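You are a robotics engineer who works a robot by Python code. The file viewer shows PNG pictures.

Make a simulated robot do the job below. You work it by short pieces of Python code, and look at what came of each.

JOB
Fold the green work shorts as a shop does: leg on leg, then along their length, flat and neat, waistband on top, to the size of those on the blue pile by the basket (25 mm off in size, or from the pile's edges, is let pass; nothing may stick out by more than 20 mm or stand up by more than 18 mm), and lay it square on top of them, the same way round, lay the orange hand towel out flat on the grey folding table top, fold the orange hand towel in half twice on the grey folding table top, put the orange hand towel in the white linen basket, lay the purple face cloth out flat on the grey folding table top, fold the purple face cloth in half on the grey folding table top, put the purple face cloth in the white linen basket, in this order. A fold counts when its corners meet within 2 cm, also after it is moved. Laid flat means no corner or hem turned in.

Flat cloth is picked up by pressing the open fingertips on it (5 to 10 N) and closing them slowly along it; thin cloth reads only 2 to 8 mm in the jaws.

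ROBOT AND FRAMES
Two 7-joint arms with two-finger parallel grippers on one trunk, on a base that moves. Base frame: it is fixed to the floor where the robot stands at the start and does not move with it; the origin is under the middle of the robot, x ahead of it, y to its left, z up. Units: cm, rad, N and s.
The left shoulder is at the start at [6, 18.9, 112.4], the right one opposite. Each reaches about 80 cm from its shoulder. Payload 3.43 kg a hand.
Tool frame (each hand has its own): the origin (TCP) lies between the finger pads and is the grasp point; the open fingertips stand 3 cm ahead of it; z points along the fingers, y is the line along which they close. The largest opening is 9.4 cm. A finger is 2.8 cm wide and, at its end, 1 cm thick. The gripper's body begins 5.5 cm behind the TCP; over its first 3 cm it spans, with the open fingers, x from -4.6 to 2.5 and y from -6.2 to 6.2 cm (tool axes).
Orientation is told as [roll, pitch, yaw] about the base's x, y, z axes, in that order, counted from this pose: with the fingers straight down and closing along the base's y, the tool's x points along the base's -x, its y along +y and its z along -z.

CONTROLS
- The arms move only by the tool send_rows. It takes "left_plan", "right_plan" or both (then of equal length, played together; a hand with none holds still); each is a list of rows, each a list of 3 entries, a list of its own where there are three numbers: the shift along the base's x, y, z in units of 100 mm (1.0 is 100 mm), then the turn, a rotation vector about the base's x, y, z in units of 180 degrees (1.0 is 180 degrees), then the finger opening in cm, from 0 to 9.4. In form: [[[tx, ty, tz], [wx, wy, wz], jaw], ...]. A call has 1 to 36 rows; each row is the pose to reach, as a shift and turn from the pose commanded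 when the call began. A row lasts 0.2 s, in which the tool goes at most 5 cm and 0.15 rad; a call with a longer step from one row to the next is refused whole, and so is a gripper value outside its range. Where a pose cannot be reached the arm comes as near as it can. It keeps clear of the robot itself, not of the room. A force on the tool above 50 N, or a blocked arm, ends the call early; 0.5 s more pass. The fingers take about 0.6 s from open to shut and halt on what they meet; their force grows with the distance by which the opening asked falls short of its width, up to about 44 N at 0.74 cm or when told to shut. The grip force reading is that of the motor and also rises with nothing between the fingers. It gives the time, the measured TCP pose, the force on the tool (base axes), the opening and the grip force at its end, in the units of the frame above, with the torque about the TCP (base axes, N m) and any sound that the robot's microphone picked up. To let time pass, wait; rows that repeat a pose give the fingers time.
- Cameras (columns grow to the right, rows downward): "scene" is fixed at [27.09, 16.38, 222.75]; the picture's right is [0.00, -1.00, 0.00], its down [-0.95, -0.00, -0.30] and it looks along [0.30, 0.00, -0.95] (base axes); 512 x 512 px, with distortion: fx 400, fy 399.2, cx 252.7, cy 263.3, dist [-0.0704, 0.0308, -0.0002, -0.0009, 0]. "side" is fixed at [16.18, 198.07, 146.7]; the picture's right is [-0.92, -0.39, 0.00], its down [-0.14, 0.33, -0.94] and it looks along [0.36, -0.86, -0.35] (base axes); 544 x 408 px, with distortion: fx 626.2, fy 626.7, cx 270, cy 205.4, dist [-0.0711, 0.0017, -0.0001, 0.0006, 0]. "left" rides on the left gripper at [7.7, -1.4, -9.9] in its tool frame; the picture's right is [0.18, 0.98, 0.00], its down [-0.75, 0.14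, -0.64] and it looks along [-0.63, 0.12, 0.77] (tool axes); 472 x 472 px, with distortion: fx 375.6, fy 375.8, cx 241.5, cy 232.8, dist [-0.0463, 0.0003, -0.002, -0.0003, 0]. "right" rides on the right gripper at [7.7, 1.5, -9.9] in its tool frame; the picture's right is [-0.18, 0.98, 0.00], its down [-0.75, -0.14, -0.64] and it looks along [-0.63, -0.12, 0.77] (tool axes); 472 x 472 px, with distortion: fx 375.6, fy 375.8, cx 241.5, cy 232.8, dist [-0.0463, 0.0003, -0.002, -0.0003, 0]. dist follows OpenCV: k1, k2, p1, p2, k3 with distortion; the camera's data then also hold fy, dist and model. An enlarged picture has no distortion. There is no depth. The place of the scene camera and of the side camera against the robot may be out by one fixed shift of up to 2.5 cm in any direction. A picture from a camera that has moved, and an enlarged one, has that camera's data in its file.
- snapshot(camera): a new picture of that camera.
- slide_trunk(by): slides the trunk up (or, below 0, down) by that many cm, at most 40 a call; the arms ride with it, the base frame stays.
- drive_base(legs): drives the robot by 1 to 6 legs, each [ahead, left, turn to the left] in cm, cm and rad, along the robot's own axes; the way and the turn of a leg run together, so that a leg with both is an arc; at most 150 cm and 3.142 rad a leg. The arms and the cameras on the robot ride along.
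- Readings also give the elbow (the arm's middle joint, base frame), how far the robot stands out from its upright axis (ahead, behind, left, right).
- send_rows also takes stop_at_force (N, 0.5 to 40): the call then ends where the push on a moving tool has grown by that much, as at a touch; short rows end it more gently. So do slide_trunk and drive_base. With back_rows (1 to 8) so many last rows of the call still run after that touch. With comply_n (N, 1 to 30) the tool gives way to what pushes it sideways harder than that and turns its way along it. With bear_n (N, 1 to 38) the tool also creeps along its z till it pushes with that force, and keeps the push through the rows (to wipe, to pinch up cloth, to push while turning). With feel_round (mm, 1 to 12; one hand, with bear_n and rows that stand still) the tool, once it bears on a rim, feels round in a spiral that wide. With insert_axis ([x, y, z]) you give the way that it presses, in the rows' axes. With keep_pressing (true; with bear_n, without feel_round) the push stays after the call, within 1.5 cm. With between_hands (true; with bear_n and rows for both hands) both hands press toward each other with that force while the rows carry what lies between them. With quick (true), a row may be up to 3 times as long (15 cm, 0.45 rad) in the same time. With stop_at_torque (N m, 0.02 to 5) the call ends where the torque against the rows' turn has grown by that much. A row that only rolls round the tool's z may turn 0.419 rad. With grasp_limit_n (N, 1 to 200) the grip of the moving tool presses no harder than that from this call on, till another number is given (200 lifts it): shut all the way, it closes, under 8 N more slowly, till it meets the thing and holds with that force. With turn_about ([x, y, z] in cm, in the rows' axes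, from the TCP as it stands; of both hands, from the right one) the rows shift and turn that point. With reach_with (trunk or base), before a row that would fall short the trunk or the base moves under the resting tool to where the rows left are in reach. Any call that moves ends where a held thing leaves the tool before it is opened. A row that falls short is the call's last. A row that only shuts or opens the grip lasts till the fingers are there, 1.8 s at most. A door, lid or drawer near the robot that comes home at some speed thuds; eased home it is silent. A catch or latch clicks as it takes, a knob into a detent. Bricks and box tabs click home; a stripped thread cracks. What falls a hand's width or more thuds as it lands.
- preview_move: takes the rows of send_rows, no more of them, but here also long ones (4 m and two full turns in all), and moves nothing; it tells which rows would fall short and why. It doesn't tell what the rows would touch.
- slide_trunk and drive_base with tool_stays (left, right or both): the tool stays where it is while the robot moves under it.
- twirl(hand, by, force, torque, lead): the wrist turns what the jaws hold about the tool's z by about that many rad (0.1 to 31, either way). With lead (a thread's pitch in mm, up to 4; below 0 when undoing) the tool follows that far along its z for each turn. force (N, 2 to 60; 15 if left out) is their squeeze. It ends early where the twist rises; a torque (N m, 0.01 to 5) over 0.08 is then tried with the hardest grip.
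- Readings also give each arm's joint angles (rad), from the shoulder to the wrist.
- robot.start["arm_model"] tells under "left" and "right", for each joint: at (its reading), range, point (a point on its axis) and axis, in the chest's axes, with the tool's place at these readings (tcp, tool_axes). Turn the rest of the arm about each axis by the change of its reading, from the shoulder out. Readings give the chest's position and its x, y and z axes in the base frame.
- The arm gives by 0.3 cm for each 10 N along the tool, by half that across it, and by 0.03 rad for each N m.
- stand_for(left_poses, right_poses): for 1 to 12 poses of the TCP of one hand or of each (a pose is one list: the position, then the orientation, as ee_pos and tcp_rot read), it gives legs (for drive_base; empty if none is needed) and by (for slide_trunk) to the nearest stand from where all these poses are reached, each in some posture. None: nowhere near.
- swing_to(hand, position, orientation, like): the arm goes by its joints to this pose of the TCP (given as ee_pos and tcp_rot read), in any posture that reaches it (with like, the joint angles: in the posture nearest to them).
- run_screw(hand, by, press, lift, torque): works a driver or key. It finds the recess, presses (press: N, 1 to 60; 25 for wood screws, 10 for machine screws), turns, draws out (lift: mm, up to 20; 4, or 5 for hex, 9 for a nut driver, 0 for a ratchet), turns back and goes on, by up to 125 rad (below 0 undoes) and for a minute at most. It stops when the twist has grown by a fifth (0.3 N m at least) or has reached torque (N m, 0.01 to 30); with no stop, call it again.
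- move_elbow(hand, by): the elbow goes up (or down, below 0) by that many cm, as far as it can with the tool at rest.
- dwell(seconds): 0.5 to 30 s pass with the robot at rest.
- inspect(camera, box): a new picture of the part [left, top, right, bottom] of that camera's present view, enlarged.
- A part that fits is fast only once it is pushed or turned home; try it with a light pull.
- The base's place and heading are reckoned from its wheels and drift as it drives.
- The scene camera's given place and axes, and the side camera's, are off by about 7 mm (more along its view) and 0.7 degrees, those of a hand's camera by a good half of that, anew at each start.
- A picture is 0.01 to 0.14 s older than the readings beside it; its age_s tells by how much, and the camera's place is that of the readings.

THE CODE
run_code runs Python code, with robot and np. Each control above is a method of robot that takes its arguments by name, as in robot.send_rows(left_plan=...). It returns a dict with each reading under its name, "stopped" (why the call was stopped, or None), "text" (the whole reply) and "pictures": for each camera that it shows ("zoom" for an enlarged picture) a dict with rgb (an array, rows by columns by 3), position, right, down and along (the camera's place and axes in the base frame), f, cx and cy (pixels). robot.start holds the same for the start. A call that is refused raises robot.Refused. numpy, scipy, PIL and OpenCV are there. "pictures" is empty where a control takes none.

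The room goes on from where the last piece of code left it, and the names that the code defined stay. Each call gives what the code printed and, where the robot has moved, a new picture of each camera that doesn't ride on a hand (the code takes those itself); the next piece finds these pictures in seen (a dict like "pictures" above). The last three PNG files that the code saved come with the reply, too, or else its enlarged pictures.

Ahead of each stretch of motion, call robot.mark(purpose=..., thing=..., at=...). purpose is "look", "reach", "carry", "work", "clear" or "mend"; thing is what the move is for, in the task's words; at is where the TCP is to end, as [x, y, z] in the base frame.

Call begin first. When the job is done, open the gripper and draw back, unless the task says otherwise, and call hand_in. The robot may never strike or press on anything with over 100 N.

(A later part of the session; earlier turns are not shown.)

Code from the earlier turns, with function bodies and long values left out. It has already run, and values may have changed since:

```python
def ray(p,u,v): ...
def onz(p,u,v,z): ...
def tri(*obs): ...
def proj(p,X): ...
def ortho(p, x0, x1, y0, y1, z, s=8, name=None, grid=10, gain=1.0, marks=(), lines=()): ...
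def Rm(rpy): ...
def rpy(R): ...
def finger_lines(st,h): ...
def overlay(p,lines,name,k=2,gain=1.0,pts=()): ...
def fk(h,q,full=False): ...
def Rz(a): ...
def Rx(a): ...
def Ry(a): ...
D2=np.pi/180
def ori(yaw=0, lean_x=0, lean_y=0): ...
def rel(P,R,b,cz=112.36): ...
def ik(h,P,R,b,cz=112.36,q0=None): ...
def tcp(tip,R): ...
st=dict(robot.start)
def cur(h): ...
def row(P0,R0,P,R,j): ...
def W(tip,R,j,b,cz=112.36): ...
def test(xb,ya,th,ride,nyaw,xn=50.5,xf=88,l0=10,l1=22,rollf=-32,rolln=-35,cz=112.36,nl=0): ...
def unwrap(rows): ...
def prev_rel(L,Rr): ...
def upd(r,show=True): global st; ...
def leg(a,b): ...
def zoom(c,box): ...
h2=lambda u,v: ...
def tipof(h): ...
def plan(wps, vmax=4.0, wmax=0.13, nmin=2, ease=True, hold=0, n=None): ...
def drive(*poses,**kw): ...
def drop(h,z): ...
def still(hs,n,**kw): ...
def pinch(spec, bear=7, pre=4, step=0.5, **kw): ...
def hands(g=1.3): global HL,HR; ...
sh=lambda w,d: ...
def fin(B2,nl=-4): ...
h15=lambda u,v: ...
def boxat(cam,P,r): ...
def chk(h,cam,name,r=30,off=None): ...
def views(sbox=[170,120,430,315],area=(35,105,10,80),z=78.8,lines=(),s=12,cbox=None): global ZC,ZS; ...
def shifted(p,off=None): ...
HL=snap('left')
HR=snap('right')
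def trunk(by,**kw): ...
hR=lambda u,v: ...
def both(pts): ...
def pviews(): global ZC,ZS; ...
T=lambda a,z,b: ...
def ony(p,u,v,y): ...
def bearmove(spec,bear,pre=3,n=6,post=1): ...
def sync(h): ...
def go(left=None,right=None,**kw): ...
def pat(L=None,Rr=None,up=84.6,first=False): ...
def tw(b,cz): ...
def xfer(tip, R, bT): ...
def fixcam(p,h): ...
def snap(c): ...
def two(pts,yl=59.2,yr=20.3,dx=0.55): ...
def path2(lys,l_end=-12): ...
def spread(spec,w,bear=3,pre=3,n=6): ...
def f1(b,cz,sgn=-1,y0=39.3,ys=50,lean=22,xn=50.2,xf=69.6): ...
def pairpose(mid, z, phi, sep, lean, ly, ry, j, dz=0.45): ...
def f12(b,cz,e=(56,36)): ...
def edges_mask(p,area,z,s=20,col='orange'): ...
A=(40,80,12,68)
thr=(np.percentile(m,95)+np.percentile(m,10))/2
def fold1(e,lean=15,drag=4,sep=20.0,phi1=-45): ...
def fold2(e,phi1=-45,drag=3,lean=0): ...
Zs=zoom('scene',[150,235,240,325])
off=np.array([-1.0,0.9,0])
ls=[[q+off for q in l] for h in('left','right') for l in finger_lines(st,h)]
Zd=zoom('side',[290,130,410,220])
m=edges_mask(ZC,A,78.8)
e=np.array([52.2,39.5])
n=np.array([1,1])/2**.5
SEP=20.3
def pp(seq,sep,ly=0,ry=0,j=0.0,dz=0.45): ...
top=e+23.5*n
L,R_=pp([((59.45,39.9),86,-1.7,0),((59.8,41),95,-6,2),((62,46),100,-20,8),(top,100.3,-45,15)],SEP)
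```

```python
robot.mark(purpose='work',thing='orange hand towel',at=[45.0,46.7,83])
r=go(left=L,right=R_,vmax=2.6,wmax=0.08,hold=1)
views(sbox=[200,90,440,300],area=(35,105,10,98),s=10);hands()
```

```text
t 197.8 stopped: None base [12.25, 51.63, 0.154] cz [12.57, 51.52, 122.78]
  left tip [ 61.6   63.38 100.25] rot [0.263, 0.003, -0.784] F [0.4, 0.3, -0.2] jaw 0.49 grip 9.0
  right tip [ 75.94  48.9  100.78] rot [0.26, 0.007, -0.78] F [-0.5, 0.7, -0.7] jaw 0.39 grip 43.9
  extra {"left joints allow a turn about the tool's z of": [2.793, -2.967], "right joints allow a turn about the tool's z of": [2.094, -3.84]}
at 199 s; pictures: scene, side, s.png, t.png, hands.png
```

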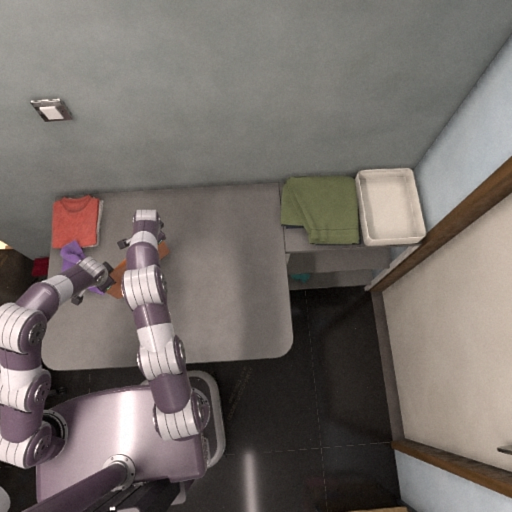

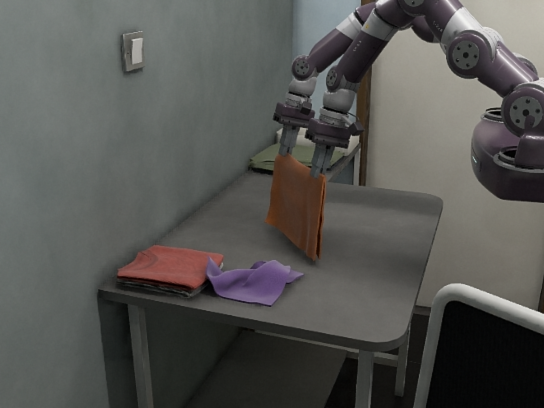

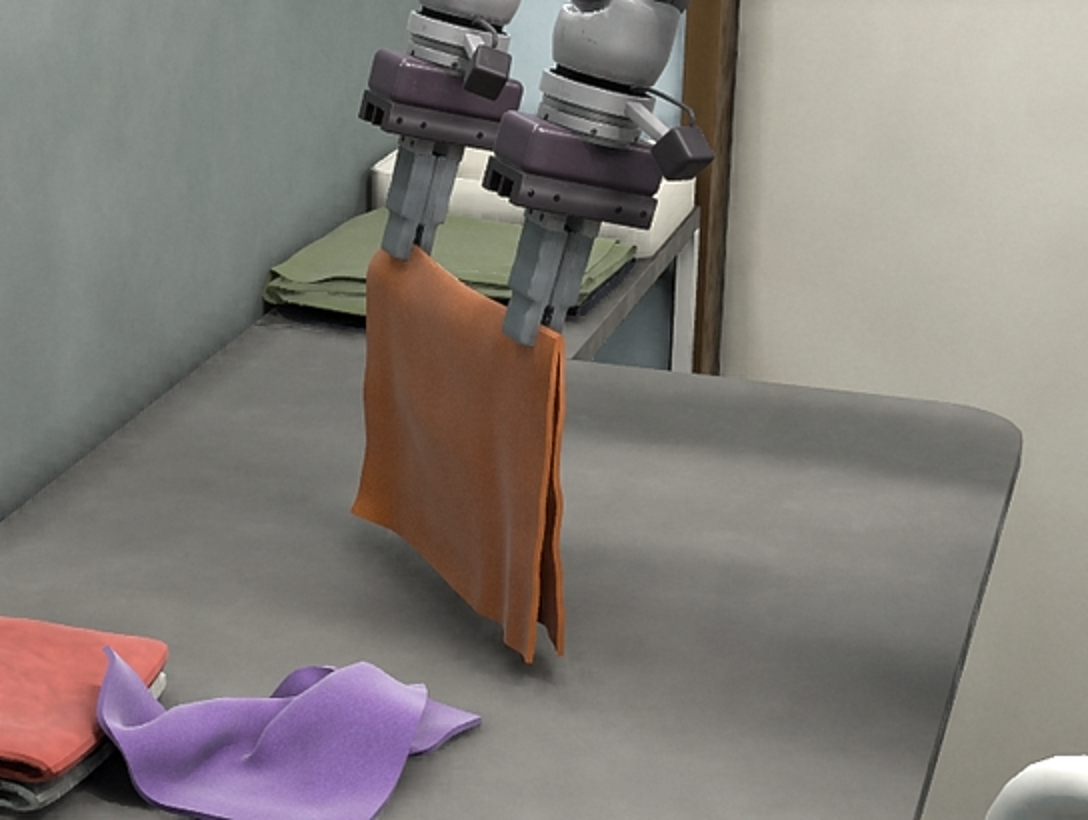

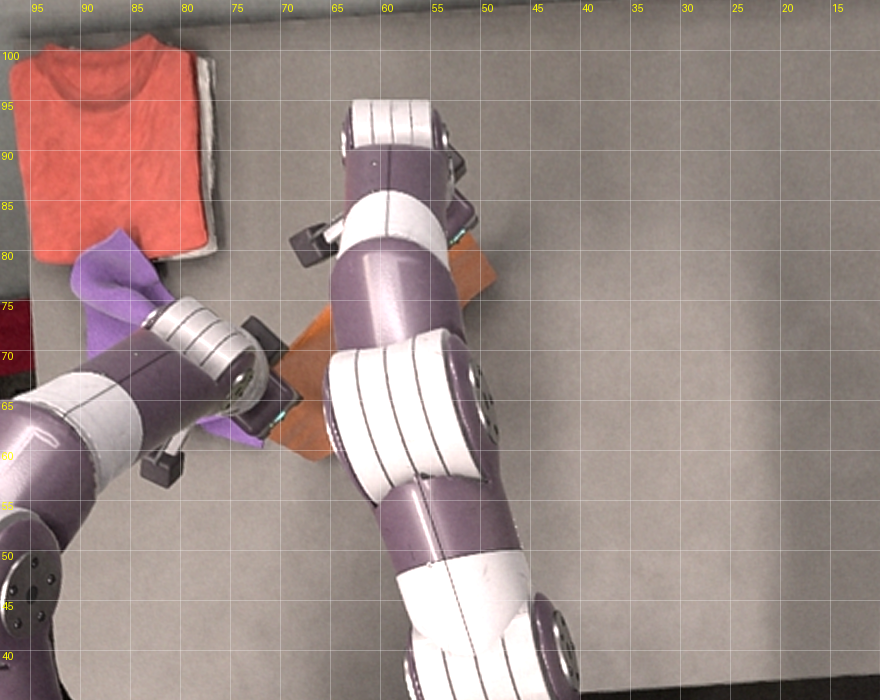

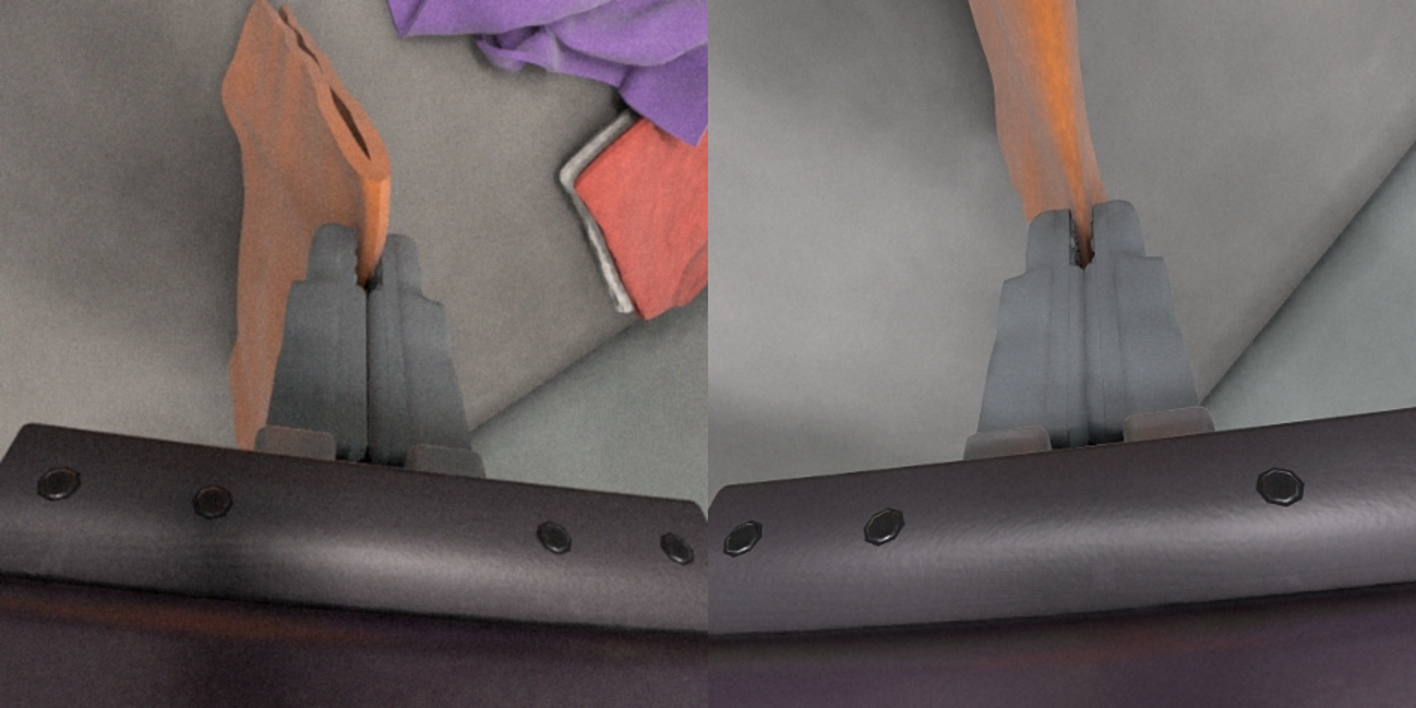

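```python
def lay1(ln):
    seq=[(top-s*n,z,-45,15+(ln-15)*s/23.5) for s,z in [(2.7,98.3),(5.8,96),(9.3,93),(15.2,87),(20,82.4),(23.5,79.5)]]
    return pp(seq,SEP)
for ln in (15,25,30,35):
    L,R_=lay1(ln);print(ln,end=' ');go(left=L,right=R_,dry=True,vmax=2.2,wmax=0.08)
```

```text
15 PREVIEW 17 rows: every row is in reach
25 PREVIEW 17 rows: every row is in reach
30 PREVIEW 17 rows: every row is in reach
35 PREVIEW 17 rows: every row is in reach
at 202 s; pictures: scene, side
```

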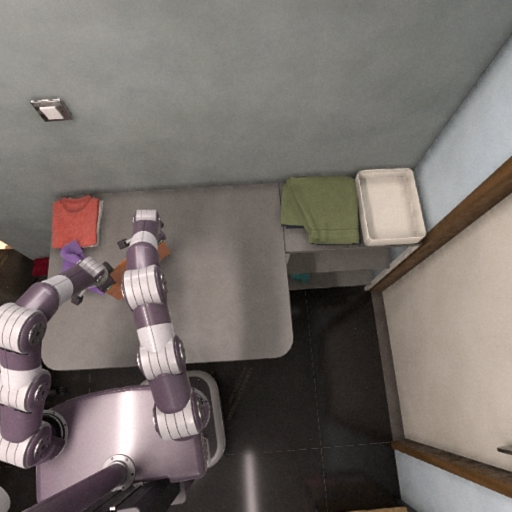

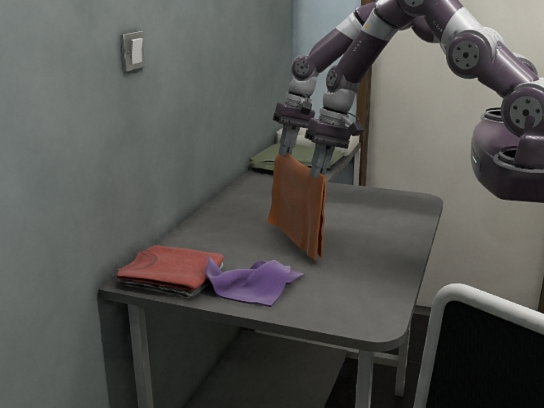

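```python
L,R_=lay1(30)
r=go(left=L,right=R_,vmax=2.2,wmax=0.08,hold=1)
views(sbox=[230,130,430,310],area=(35,105,10,98),s=10);hands()
```

```text
t 205.8 stopped: None base [12.25, 51.63, 0.154] cz [12.46, 51.38, 122.74]
  left tip [44.95 46.74 79.36] rot [0.521, 0.002, -0.784] F [0.6, 0.7, 1.1] jaw 0.49 grip 9.2
  right tip [59.25 32.27 79.93] rot [0.519, 0.003, -0.787] F [-0.7, 1.4, -0.4] jaw 0.39 grip 43.7
  extra {"left joints allow a turn about the tool's z of": [4.189, -1.745], "right joints allow a turn about the tool's z of": [4.712, -2.094]}
at 206 s; pictures: scene, side, s.png, t.png, hands.png
```

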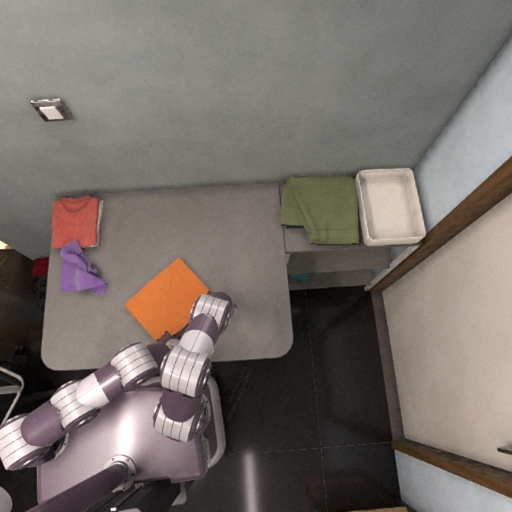

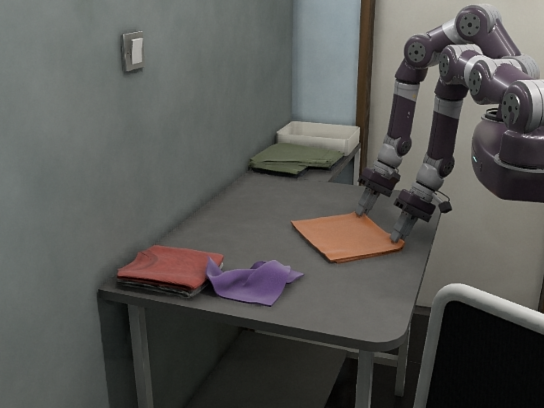

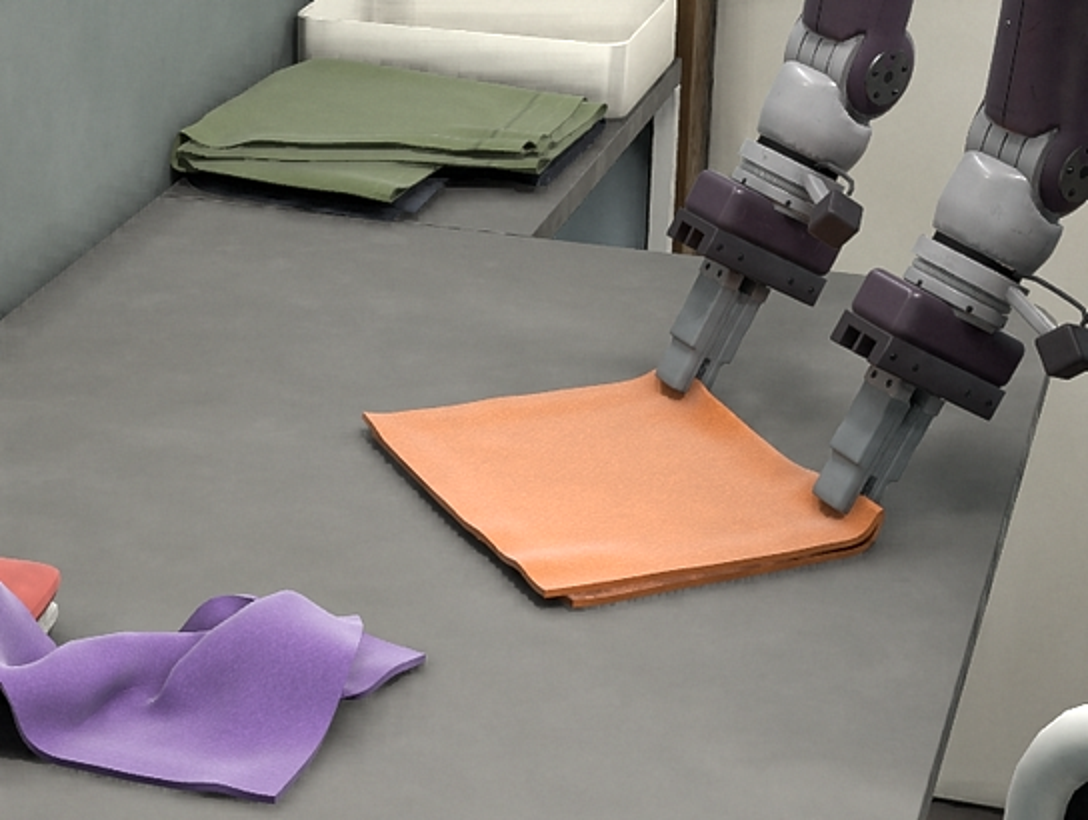

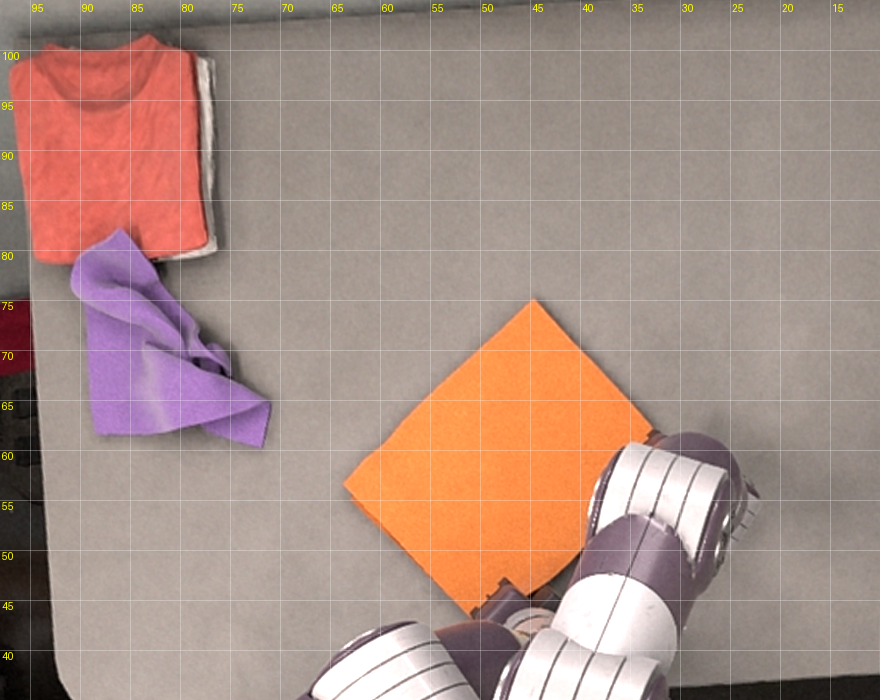

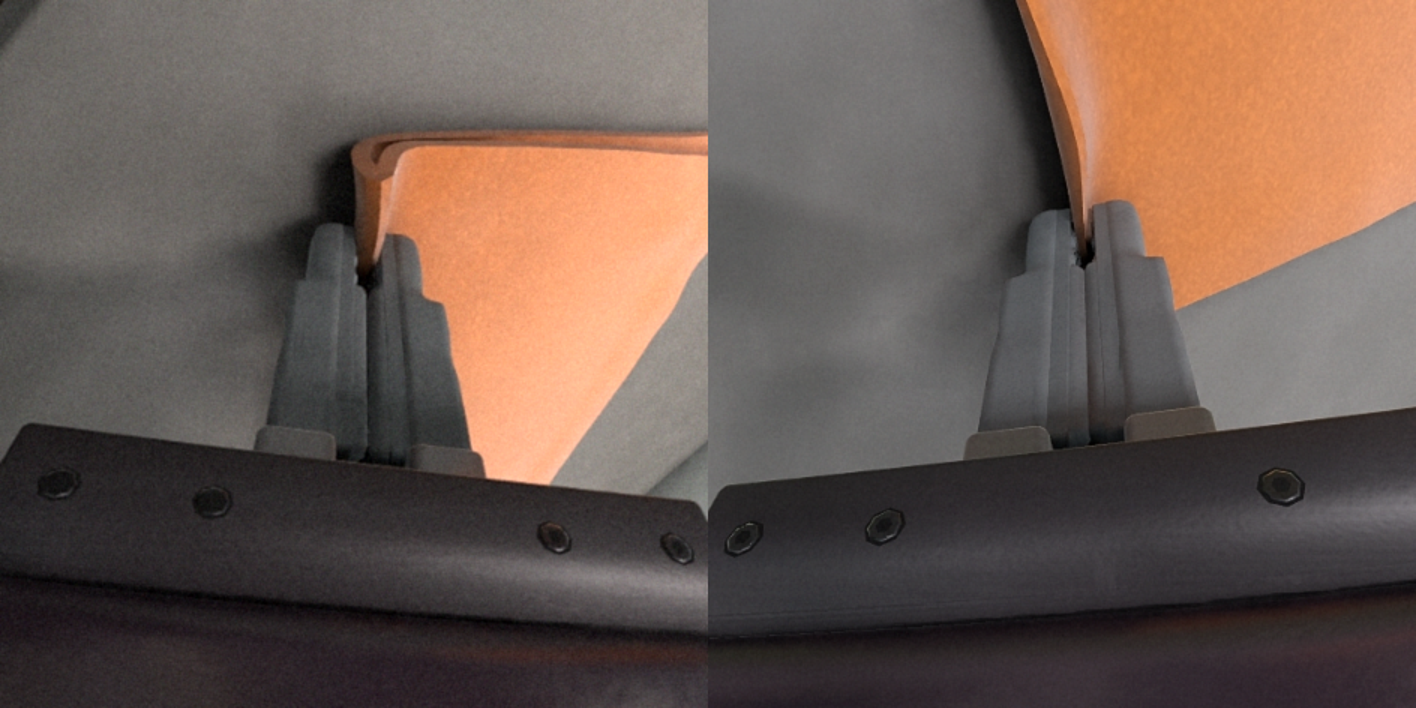

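```python
Za=zoom('side',[284,205,364,275]);overlay(Za,[],'a.png',k=2,gain=1.6)
Zb=zoom('side',[312,240,352,270]);overlay(Zb,[],'b.png',k=2,gain=1.8)
Zc=zoom('scene',[118,250,218,350]);overlay(Zc,[],'c.png',k=2,gain=1.1)
```

```text
at 206 s; pictures: a.png, b.png, c.png
```

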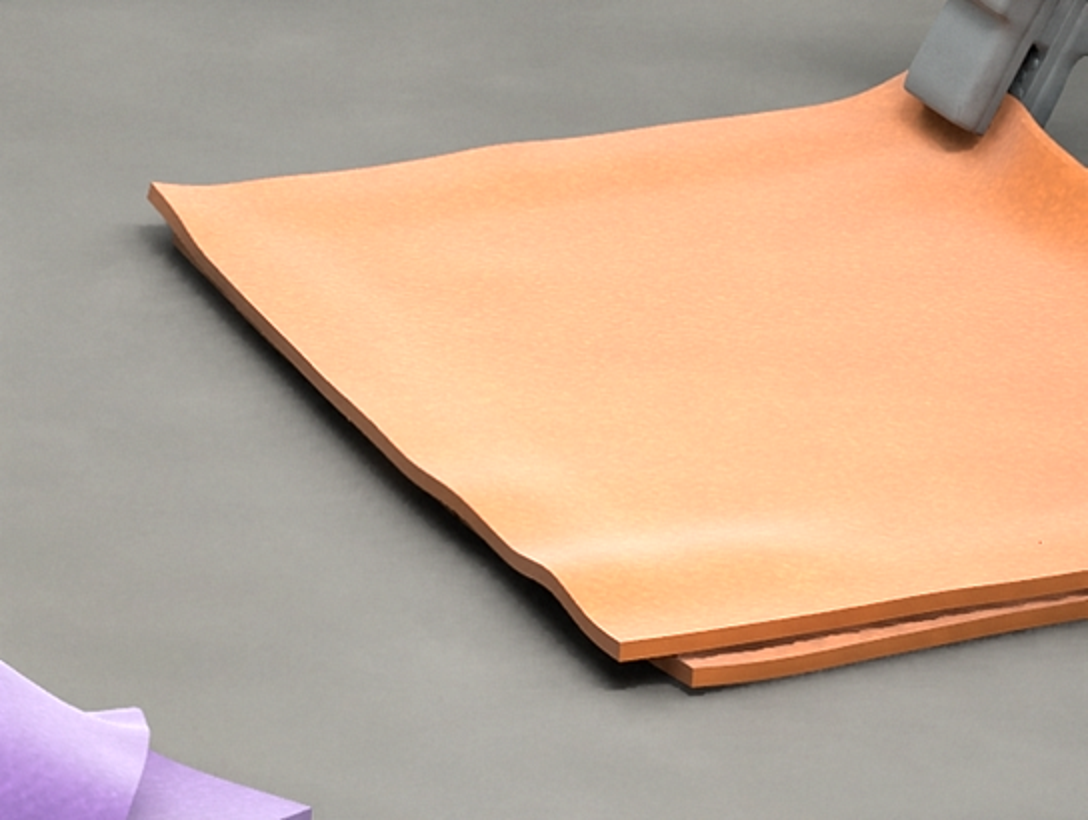

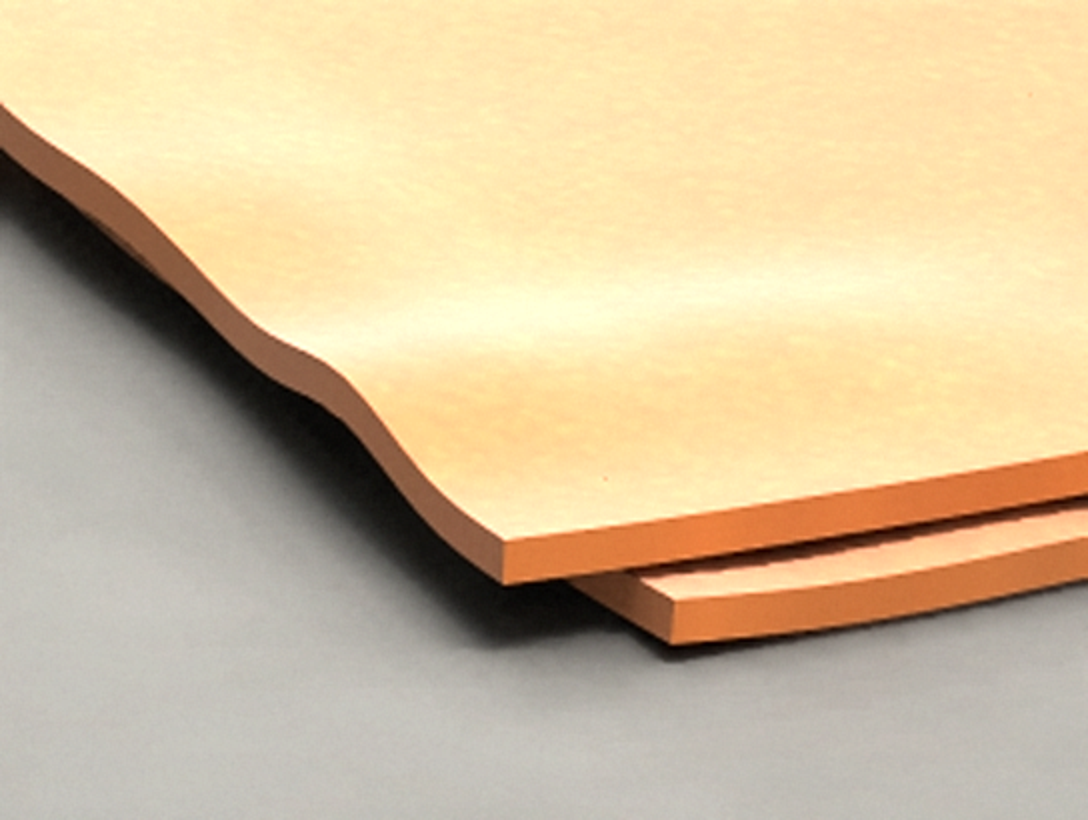

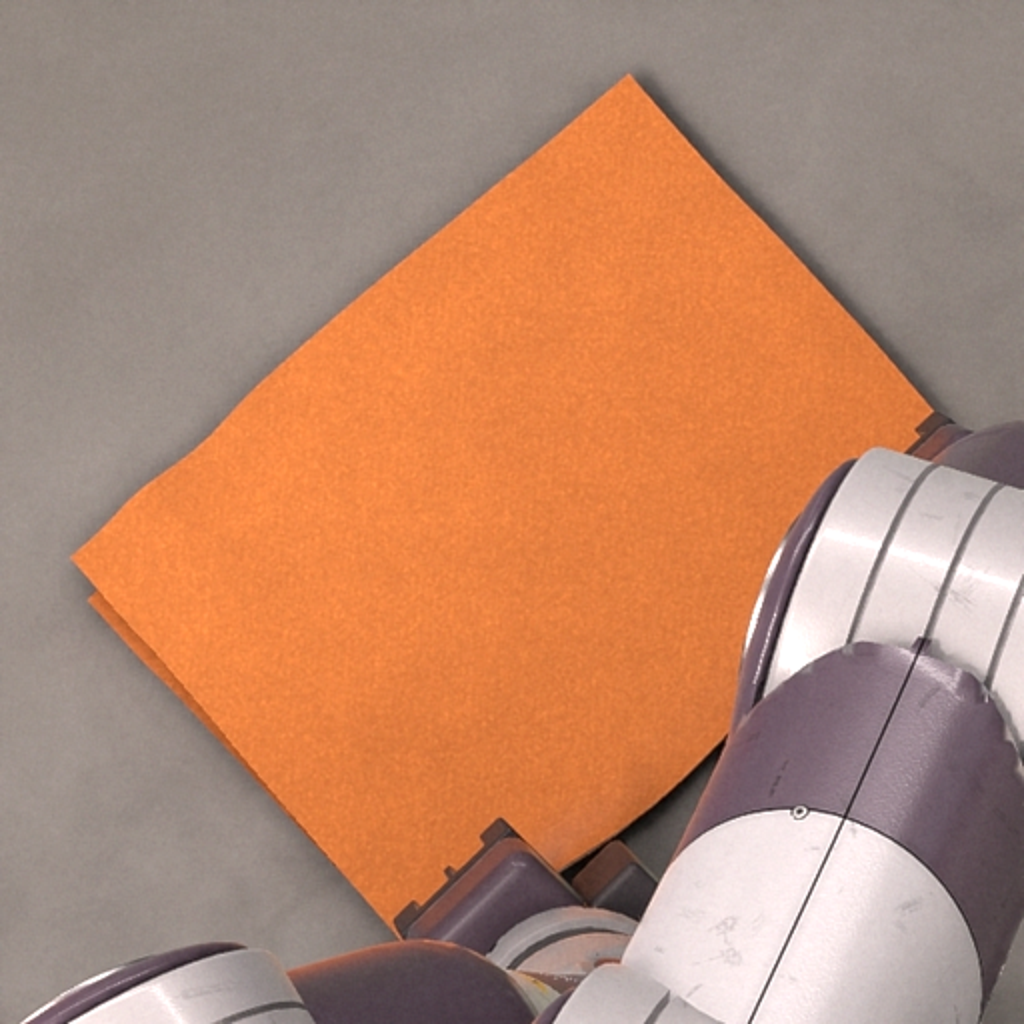

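```python
Za=zoom('side',[372,226,412,256]);overlay(Za,[],'a.png',k=2,gain=1.4)
Zb=zoom('left',[200,60,400,200]);overlay(Zb,[],'b.png',k=2,gain=1.1)
Zc2=zoom('side',[286,212,318,236]);overlay(Zc2,[],'c.png',k=2,gain=1.4)
for ln in (40,45,50,55):
    L,R_=pp([(top-24.5*n,79.6,-45,(30+ln)/2),(top-25.5*n,79.6,-45,ln)],SEP);print(ln,end=' ');go(left=L,right=R_,dry=True,vmax=2.2,wmax=0.08)
```

```text
40 PREVIEW 3 rows: left hand would fall short: row 2, 3 (row 2: the arm would meet the robot's body; short by 0.8 cm and 0.052 rad; the last pose is in reach with the trunk moved by -50.0 cm; with reach_with the robot looks for a place from which the rows are in reach)
45 PREVIEW 4 rows: left hand would fall short: row 2, 3, 4 (row 2: the arm would meet the robot's body; short by 0.6 cm and 0.052 rad; the last pose is in reach with the trunk moved by -55.0 cm; with reach_with the robot looks for a place from which the rows are in reach)
50 PREVIEW 6 rows: left hand would fall short: row 3, 4, 5, 6 (row 3: the arm would meet the robot's body; short by 0.8 cm and 0.105 rad; the last pose is in reach with the trunk moved by -55.0 cm; with reach_with the robot looks for a place from which the rows are in reach)
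55 PREVIEW 7 rows: left hand would fall short: row 3, 4, 5, 6, 7 (row 3: the arm would meet the robot's body; short by 0.7 cm and 0.105 rad; the last pose is in reach with the trunk moved by -60.0 cm; with reach_with the robot looks for a place from which the rows are in reach)
at 206 s; pictures: scene, side, a.png, b.png, c.png
```

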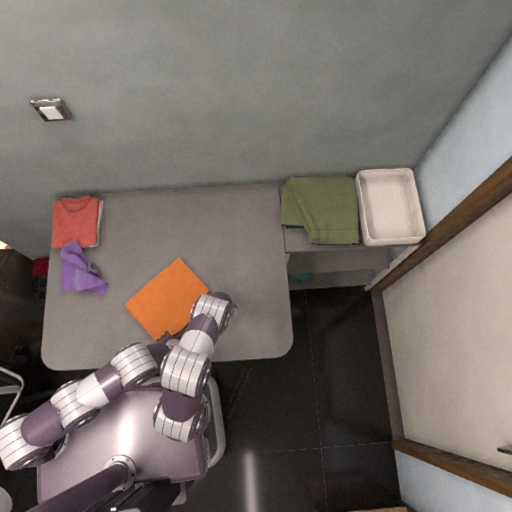

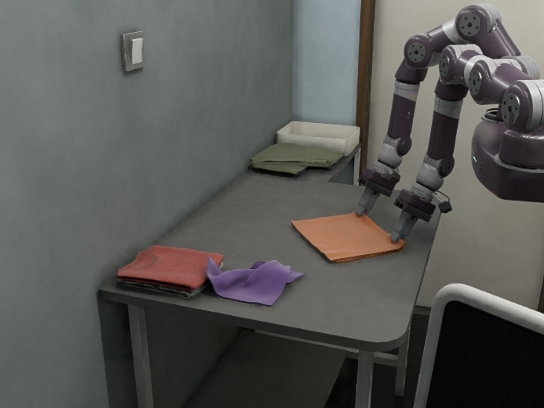

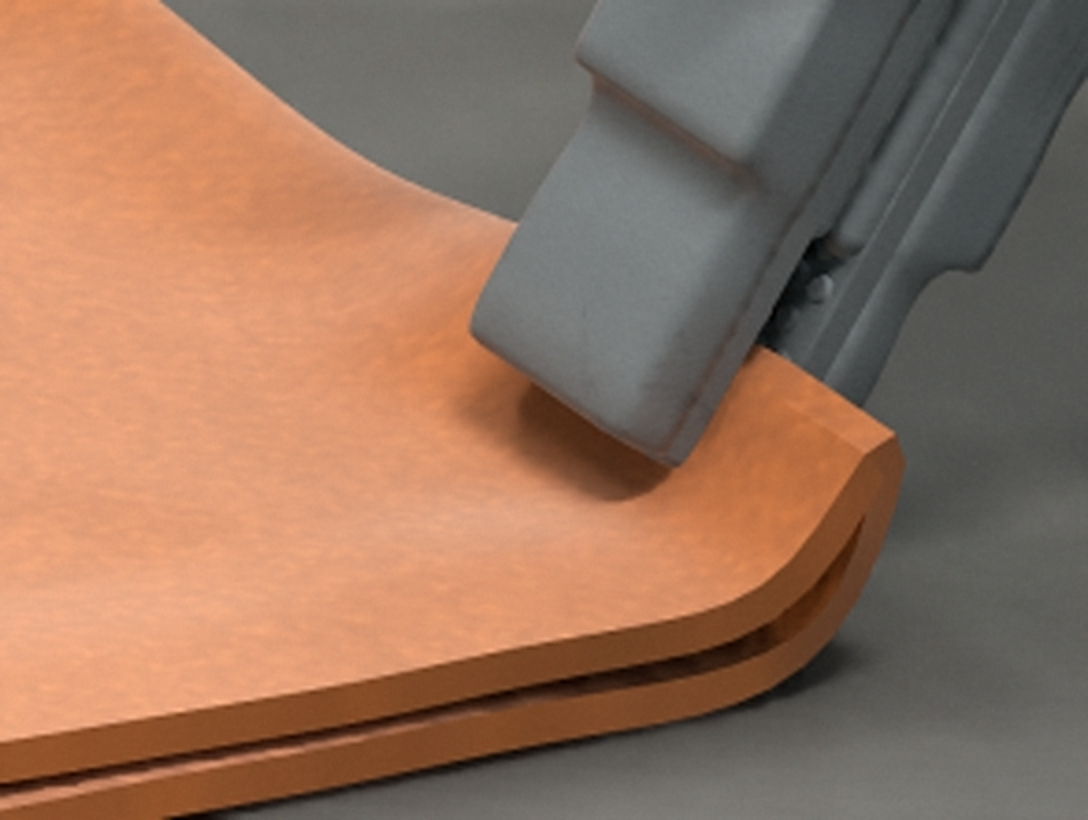

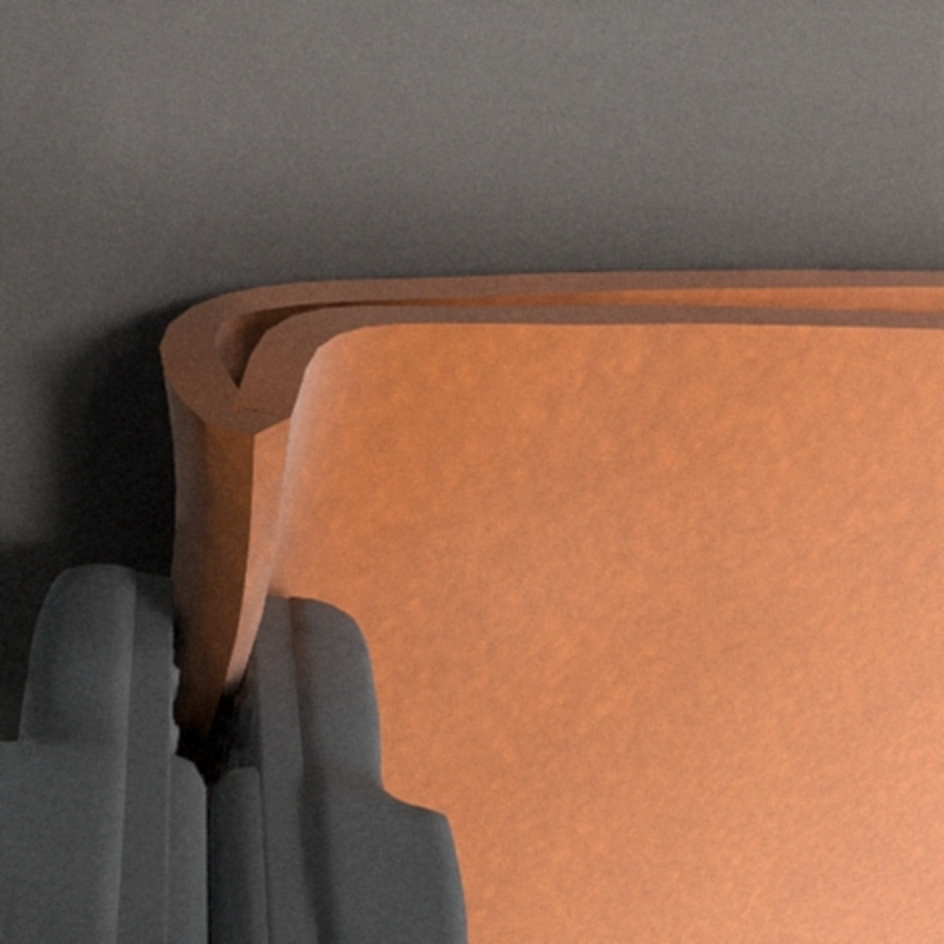

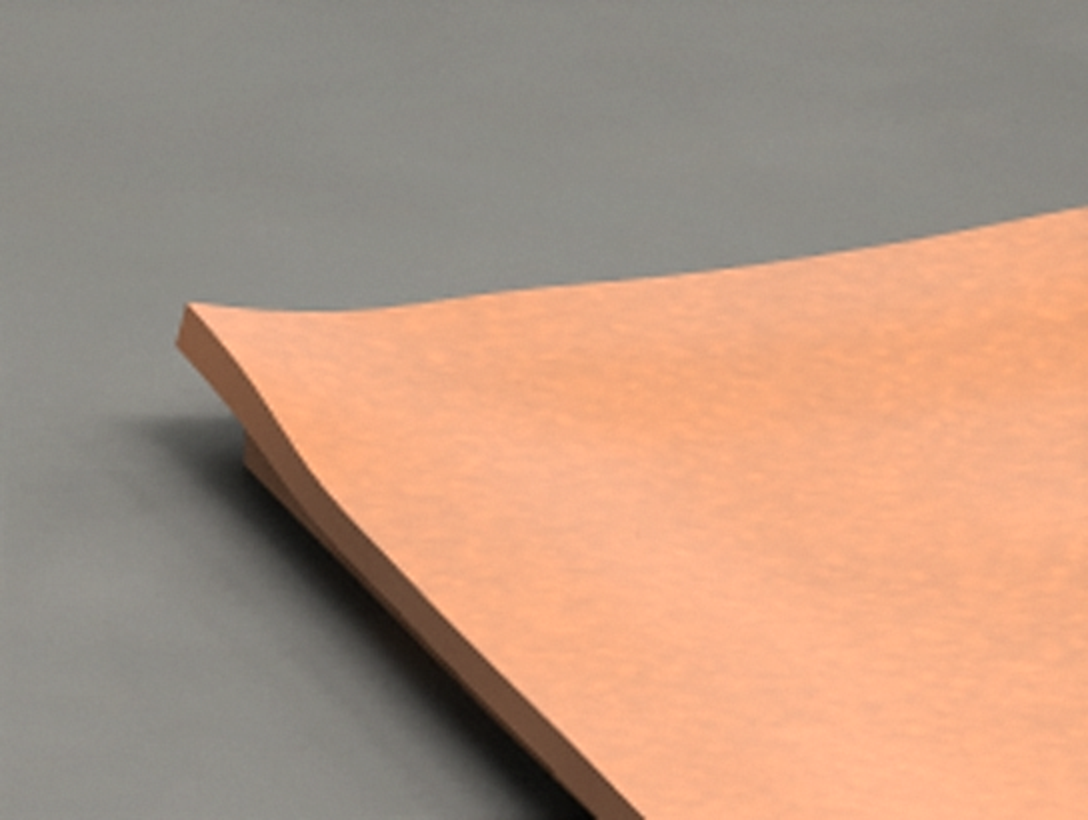

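```python
def fold2b(m,phi0,phi1,e2,lean=35,sep=18.0,top_lean=15):
    n1=np.array([np.cos((phi1+90)*D2),np.sin((phi1+90)*D2)]);m=np.array(m,float);e2=np.array(e2,float);t=e2+15*n1
    return pp([(m,86,phi0,0),(m,78.6,phi0,0),(m,90,phi0,2),((m+t)/2,94,(phi0+phi1)/2,8),(t,94,phi1,top_lean),(e2+8*n1,87,phi1,(lean+top_lean)/2),(e2,80,phi1,lean),(e2-1*n1,86,phi1,lean)],sep)
m2=(59.2,46.2)
for b in [(20,22,40),(22,20,45),(18,25,35),(16,28,30),(24,16,50),(20,18,40)]:
  for phi1,e2 in [(b[2]-50,(60,31)),(b[2]-60,(60,31))]:
    L,R_=fold2b(m2,45,phi1,e2);bb=(b[0],b[1],b[2]*D2)
    print(b,phi1,e2,prev_rel([W(*w,bb,122.6) for w in L],[W(*w,bb,122.6) for w in R_])[:260])
```

```text
(20, 22, 40) -10 (60, 31) left hand would fall short: row 7, 8 (row 7: the arm would meet the robot's body; short by 1.9 cm and 0.035 rad; the last pose is in reach with the trunk moved by -45.0 cm; with reach_with the robot looks for a place from which the rows are in reach)
(20, 22, 40) -20 (60, 31) left hand would fall short: row 7, 8 (row 7: the arm would meet the robot's body; short by 1.7 cm and 0.035 rad; the last pose is in reach with the trunk moved by -10.0 cm; with reach_with the robot looks for a place from which the rows are in reach)
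(22, 20, 45) -5 (60, 31) left hand would fall short: row 7, 8 (row 7: the arm would meet the robot's body; short by 3.4 cm and 0.052 rad; the last pose is in reach with the trunk moved by -50.0 cm; with reach_with the robot looks for a place from which the rows are in reach)
(22, 20, 45) -15 (60, 31) left hand would fall short: row 7, 8 (row 7: the arm would meet the robot's body; short by 3.1 cm and 0.052 rad; the last pose is in reach with the trunk moved by -45.0 cm; with reach_with the robot looks for a place from which the rows are in reach)
(18, 25, 35) -15 (60, 31) left hand would fall short: row 7 (row 7: the arm would meet the robot's body; short by 1.1 cm and 0.017 rad; another posture of the arm reaches the last pose; with reach_with the robot looks for a place from which the rows are in reach)
(18, 25, 35) -25 (60, 31) left hand would fall short: row 7 (row 7: the arm would meet the robot's body; short by 0.9 cm and 0.017 rad; another posture of the arm reaches the last pose; with reach_with the robot looks for a place from which the rows are in reach)
(16, 28, 30) -20 (60, 31) every row is in reach
(16, 28, 30) -30 (60, 31) every row is in reach
(24, 16, 50) 0 (60, 31) left hand would fall short: row 7, 8 (row 7: the arm would meet the robot's body; short by 2.9 cm and 0.052 rad; the last pose is in reach with the trunk moved by -45.0 cm; with reach_with the robot looks for a place from which the rows are in reach)
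(24, 16, 50) -10 (60, 31) left hand would fall short: row 7, 8 (row 7: the arm would meet the robot's body; short by 2.5 cm and 0.035 rad; the last pose is in reach with the trunk moved by -40.0 cm; with reach_with the robot looks for a place from which the rows are in reach)
(20, 18, 40) -10 (60, 31) every row is in reach
(20, 18, 40) -20 (60, 31) every row is in reach
at 206 s; pictures: scene, side
```

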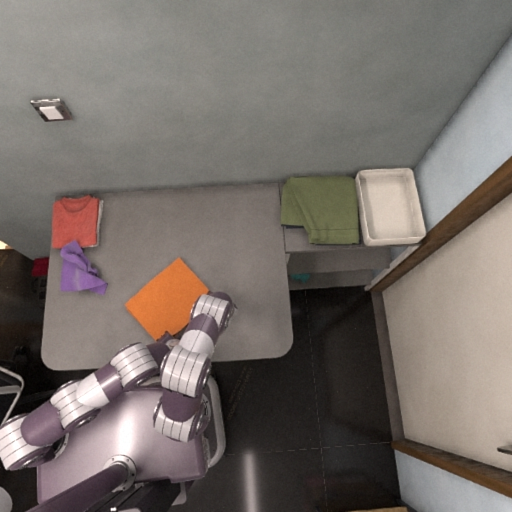

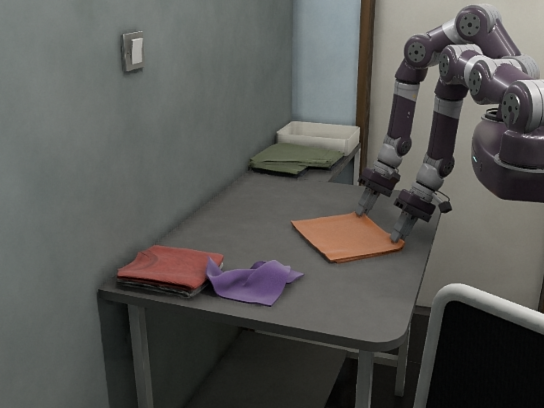

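```python
B2=(16,28,30)
L1,R1=pp([(e-0.2*n,80.1,-45,30)],SEP,j=2.5)
L2,R2=pp([(e-0.4*n,80.9,-45,30)],SEP,j=5.5)
L3,R3=pp([(e-0.4*n,85,-45,24)],SEP,j=6.0)
L4,R4=pp([(m2,90,45,0)],18.0,j=6.0)
L4=[xfer(L4[0][0],L4[0][1],B2)+(6.0,)];R4=[xfer(R4[0][0],R4[0][1],B2)+(6.0,)]
print(L4[0][0],R4[0][0])
go(left=L1+L2+L3+L4,right=R1+R2+R3+R4,dry=True,vmax=3)
```

```text
[50.87 49.36 90.  ] [67.34 56.63 90.45]
PREVIEW 19 rows: every row is in reach
at 206 s; pictures: scene, side
```

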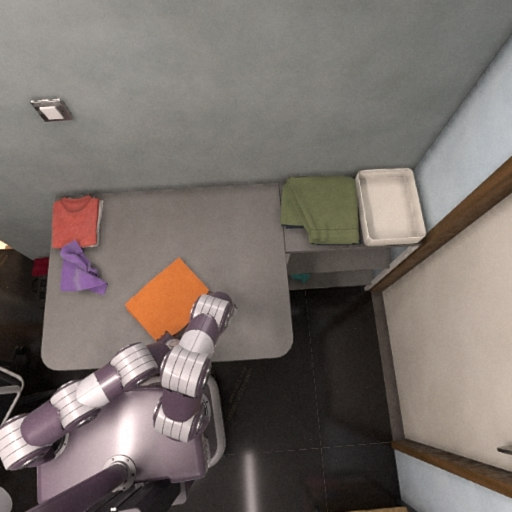

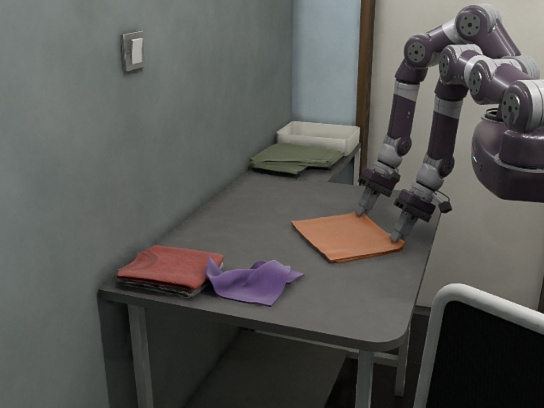

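```python
robot.mark(purpose='clear',thing='orange hand towel',at=[50.9,49.4,93])
r=go(left=L1+L2,right=R1+R2,n=5,ease=False,hold=1)
print(st['left_gripper_width'],st['right_gripper_width'])
views(sbox=[230,130,430,310],area=(35,105,10,98),s=10);hands()
```

```text
t 207.0 stopped: None base [12.25, 51.63, 0.154] cz [12.43, 51.38, 122.74]
  left tip [44.71 46.47 80.81] rot [0.524, 0.004, -0.785] F [0.3, 0.4, 0.8] jaw 5.51 grip 0.0
  right tip [59.03 31.95 81.32] rot [0.522, 0.0, -0.784] F [-0.5, 0.9, -0.8] jaw 5.51 grip 0.0
  extra {"left joints allow a turn about the tool's z of": [4.189, -1.745], "right joints allow a turn about the tool's z of": [4.712, -2.094]}
5.51 5.51
at 207 s; pictures: scene, side, s.png, t.png, hands.png
```

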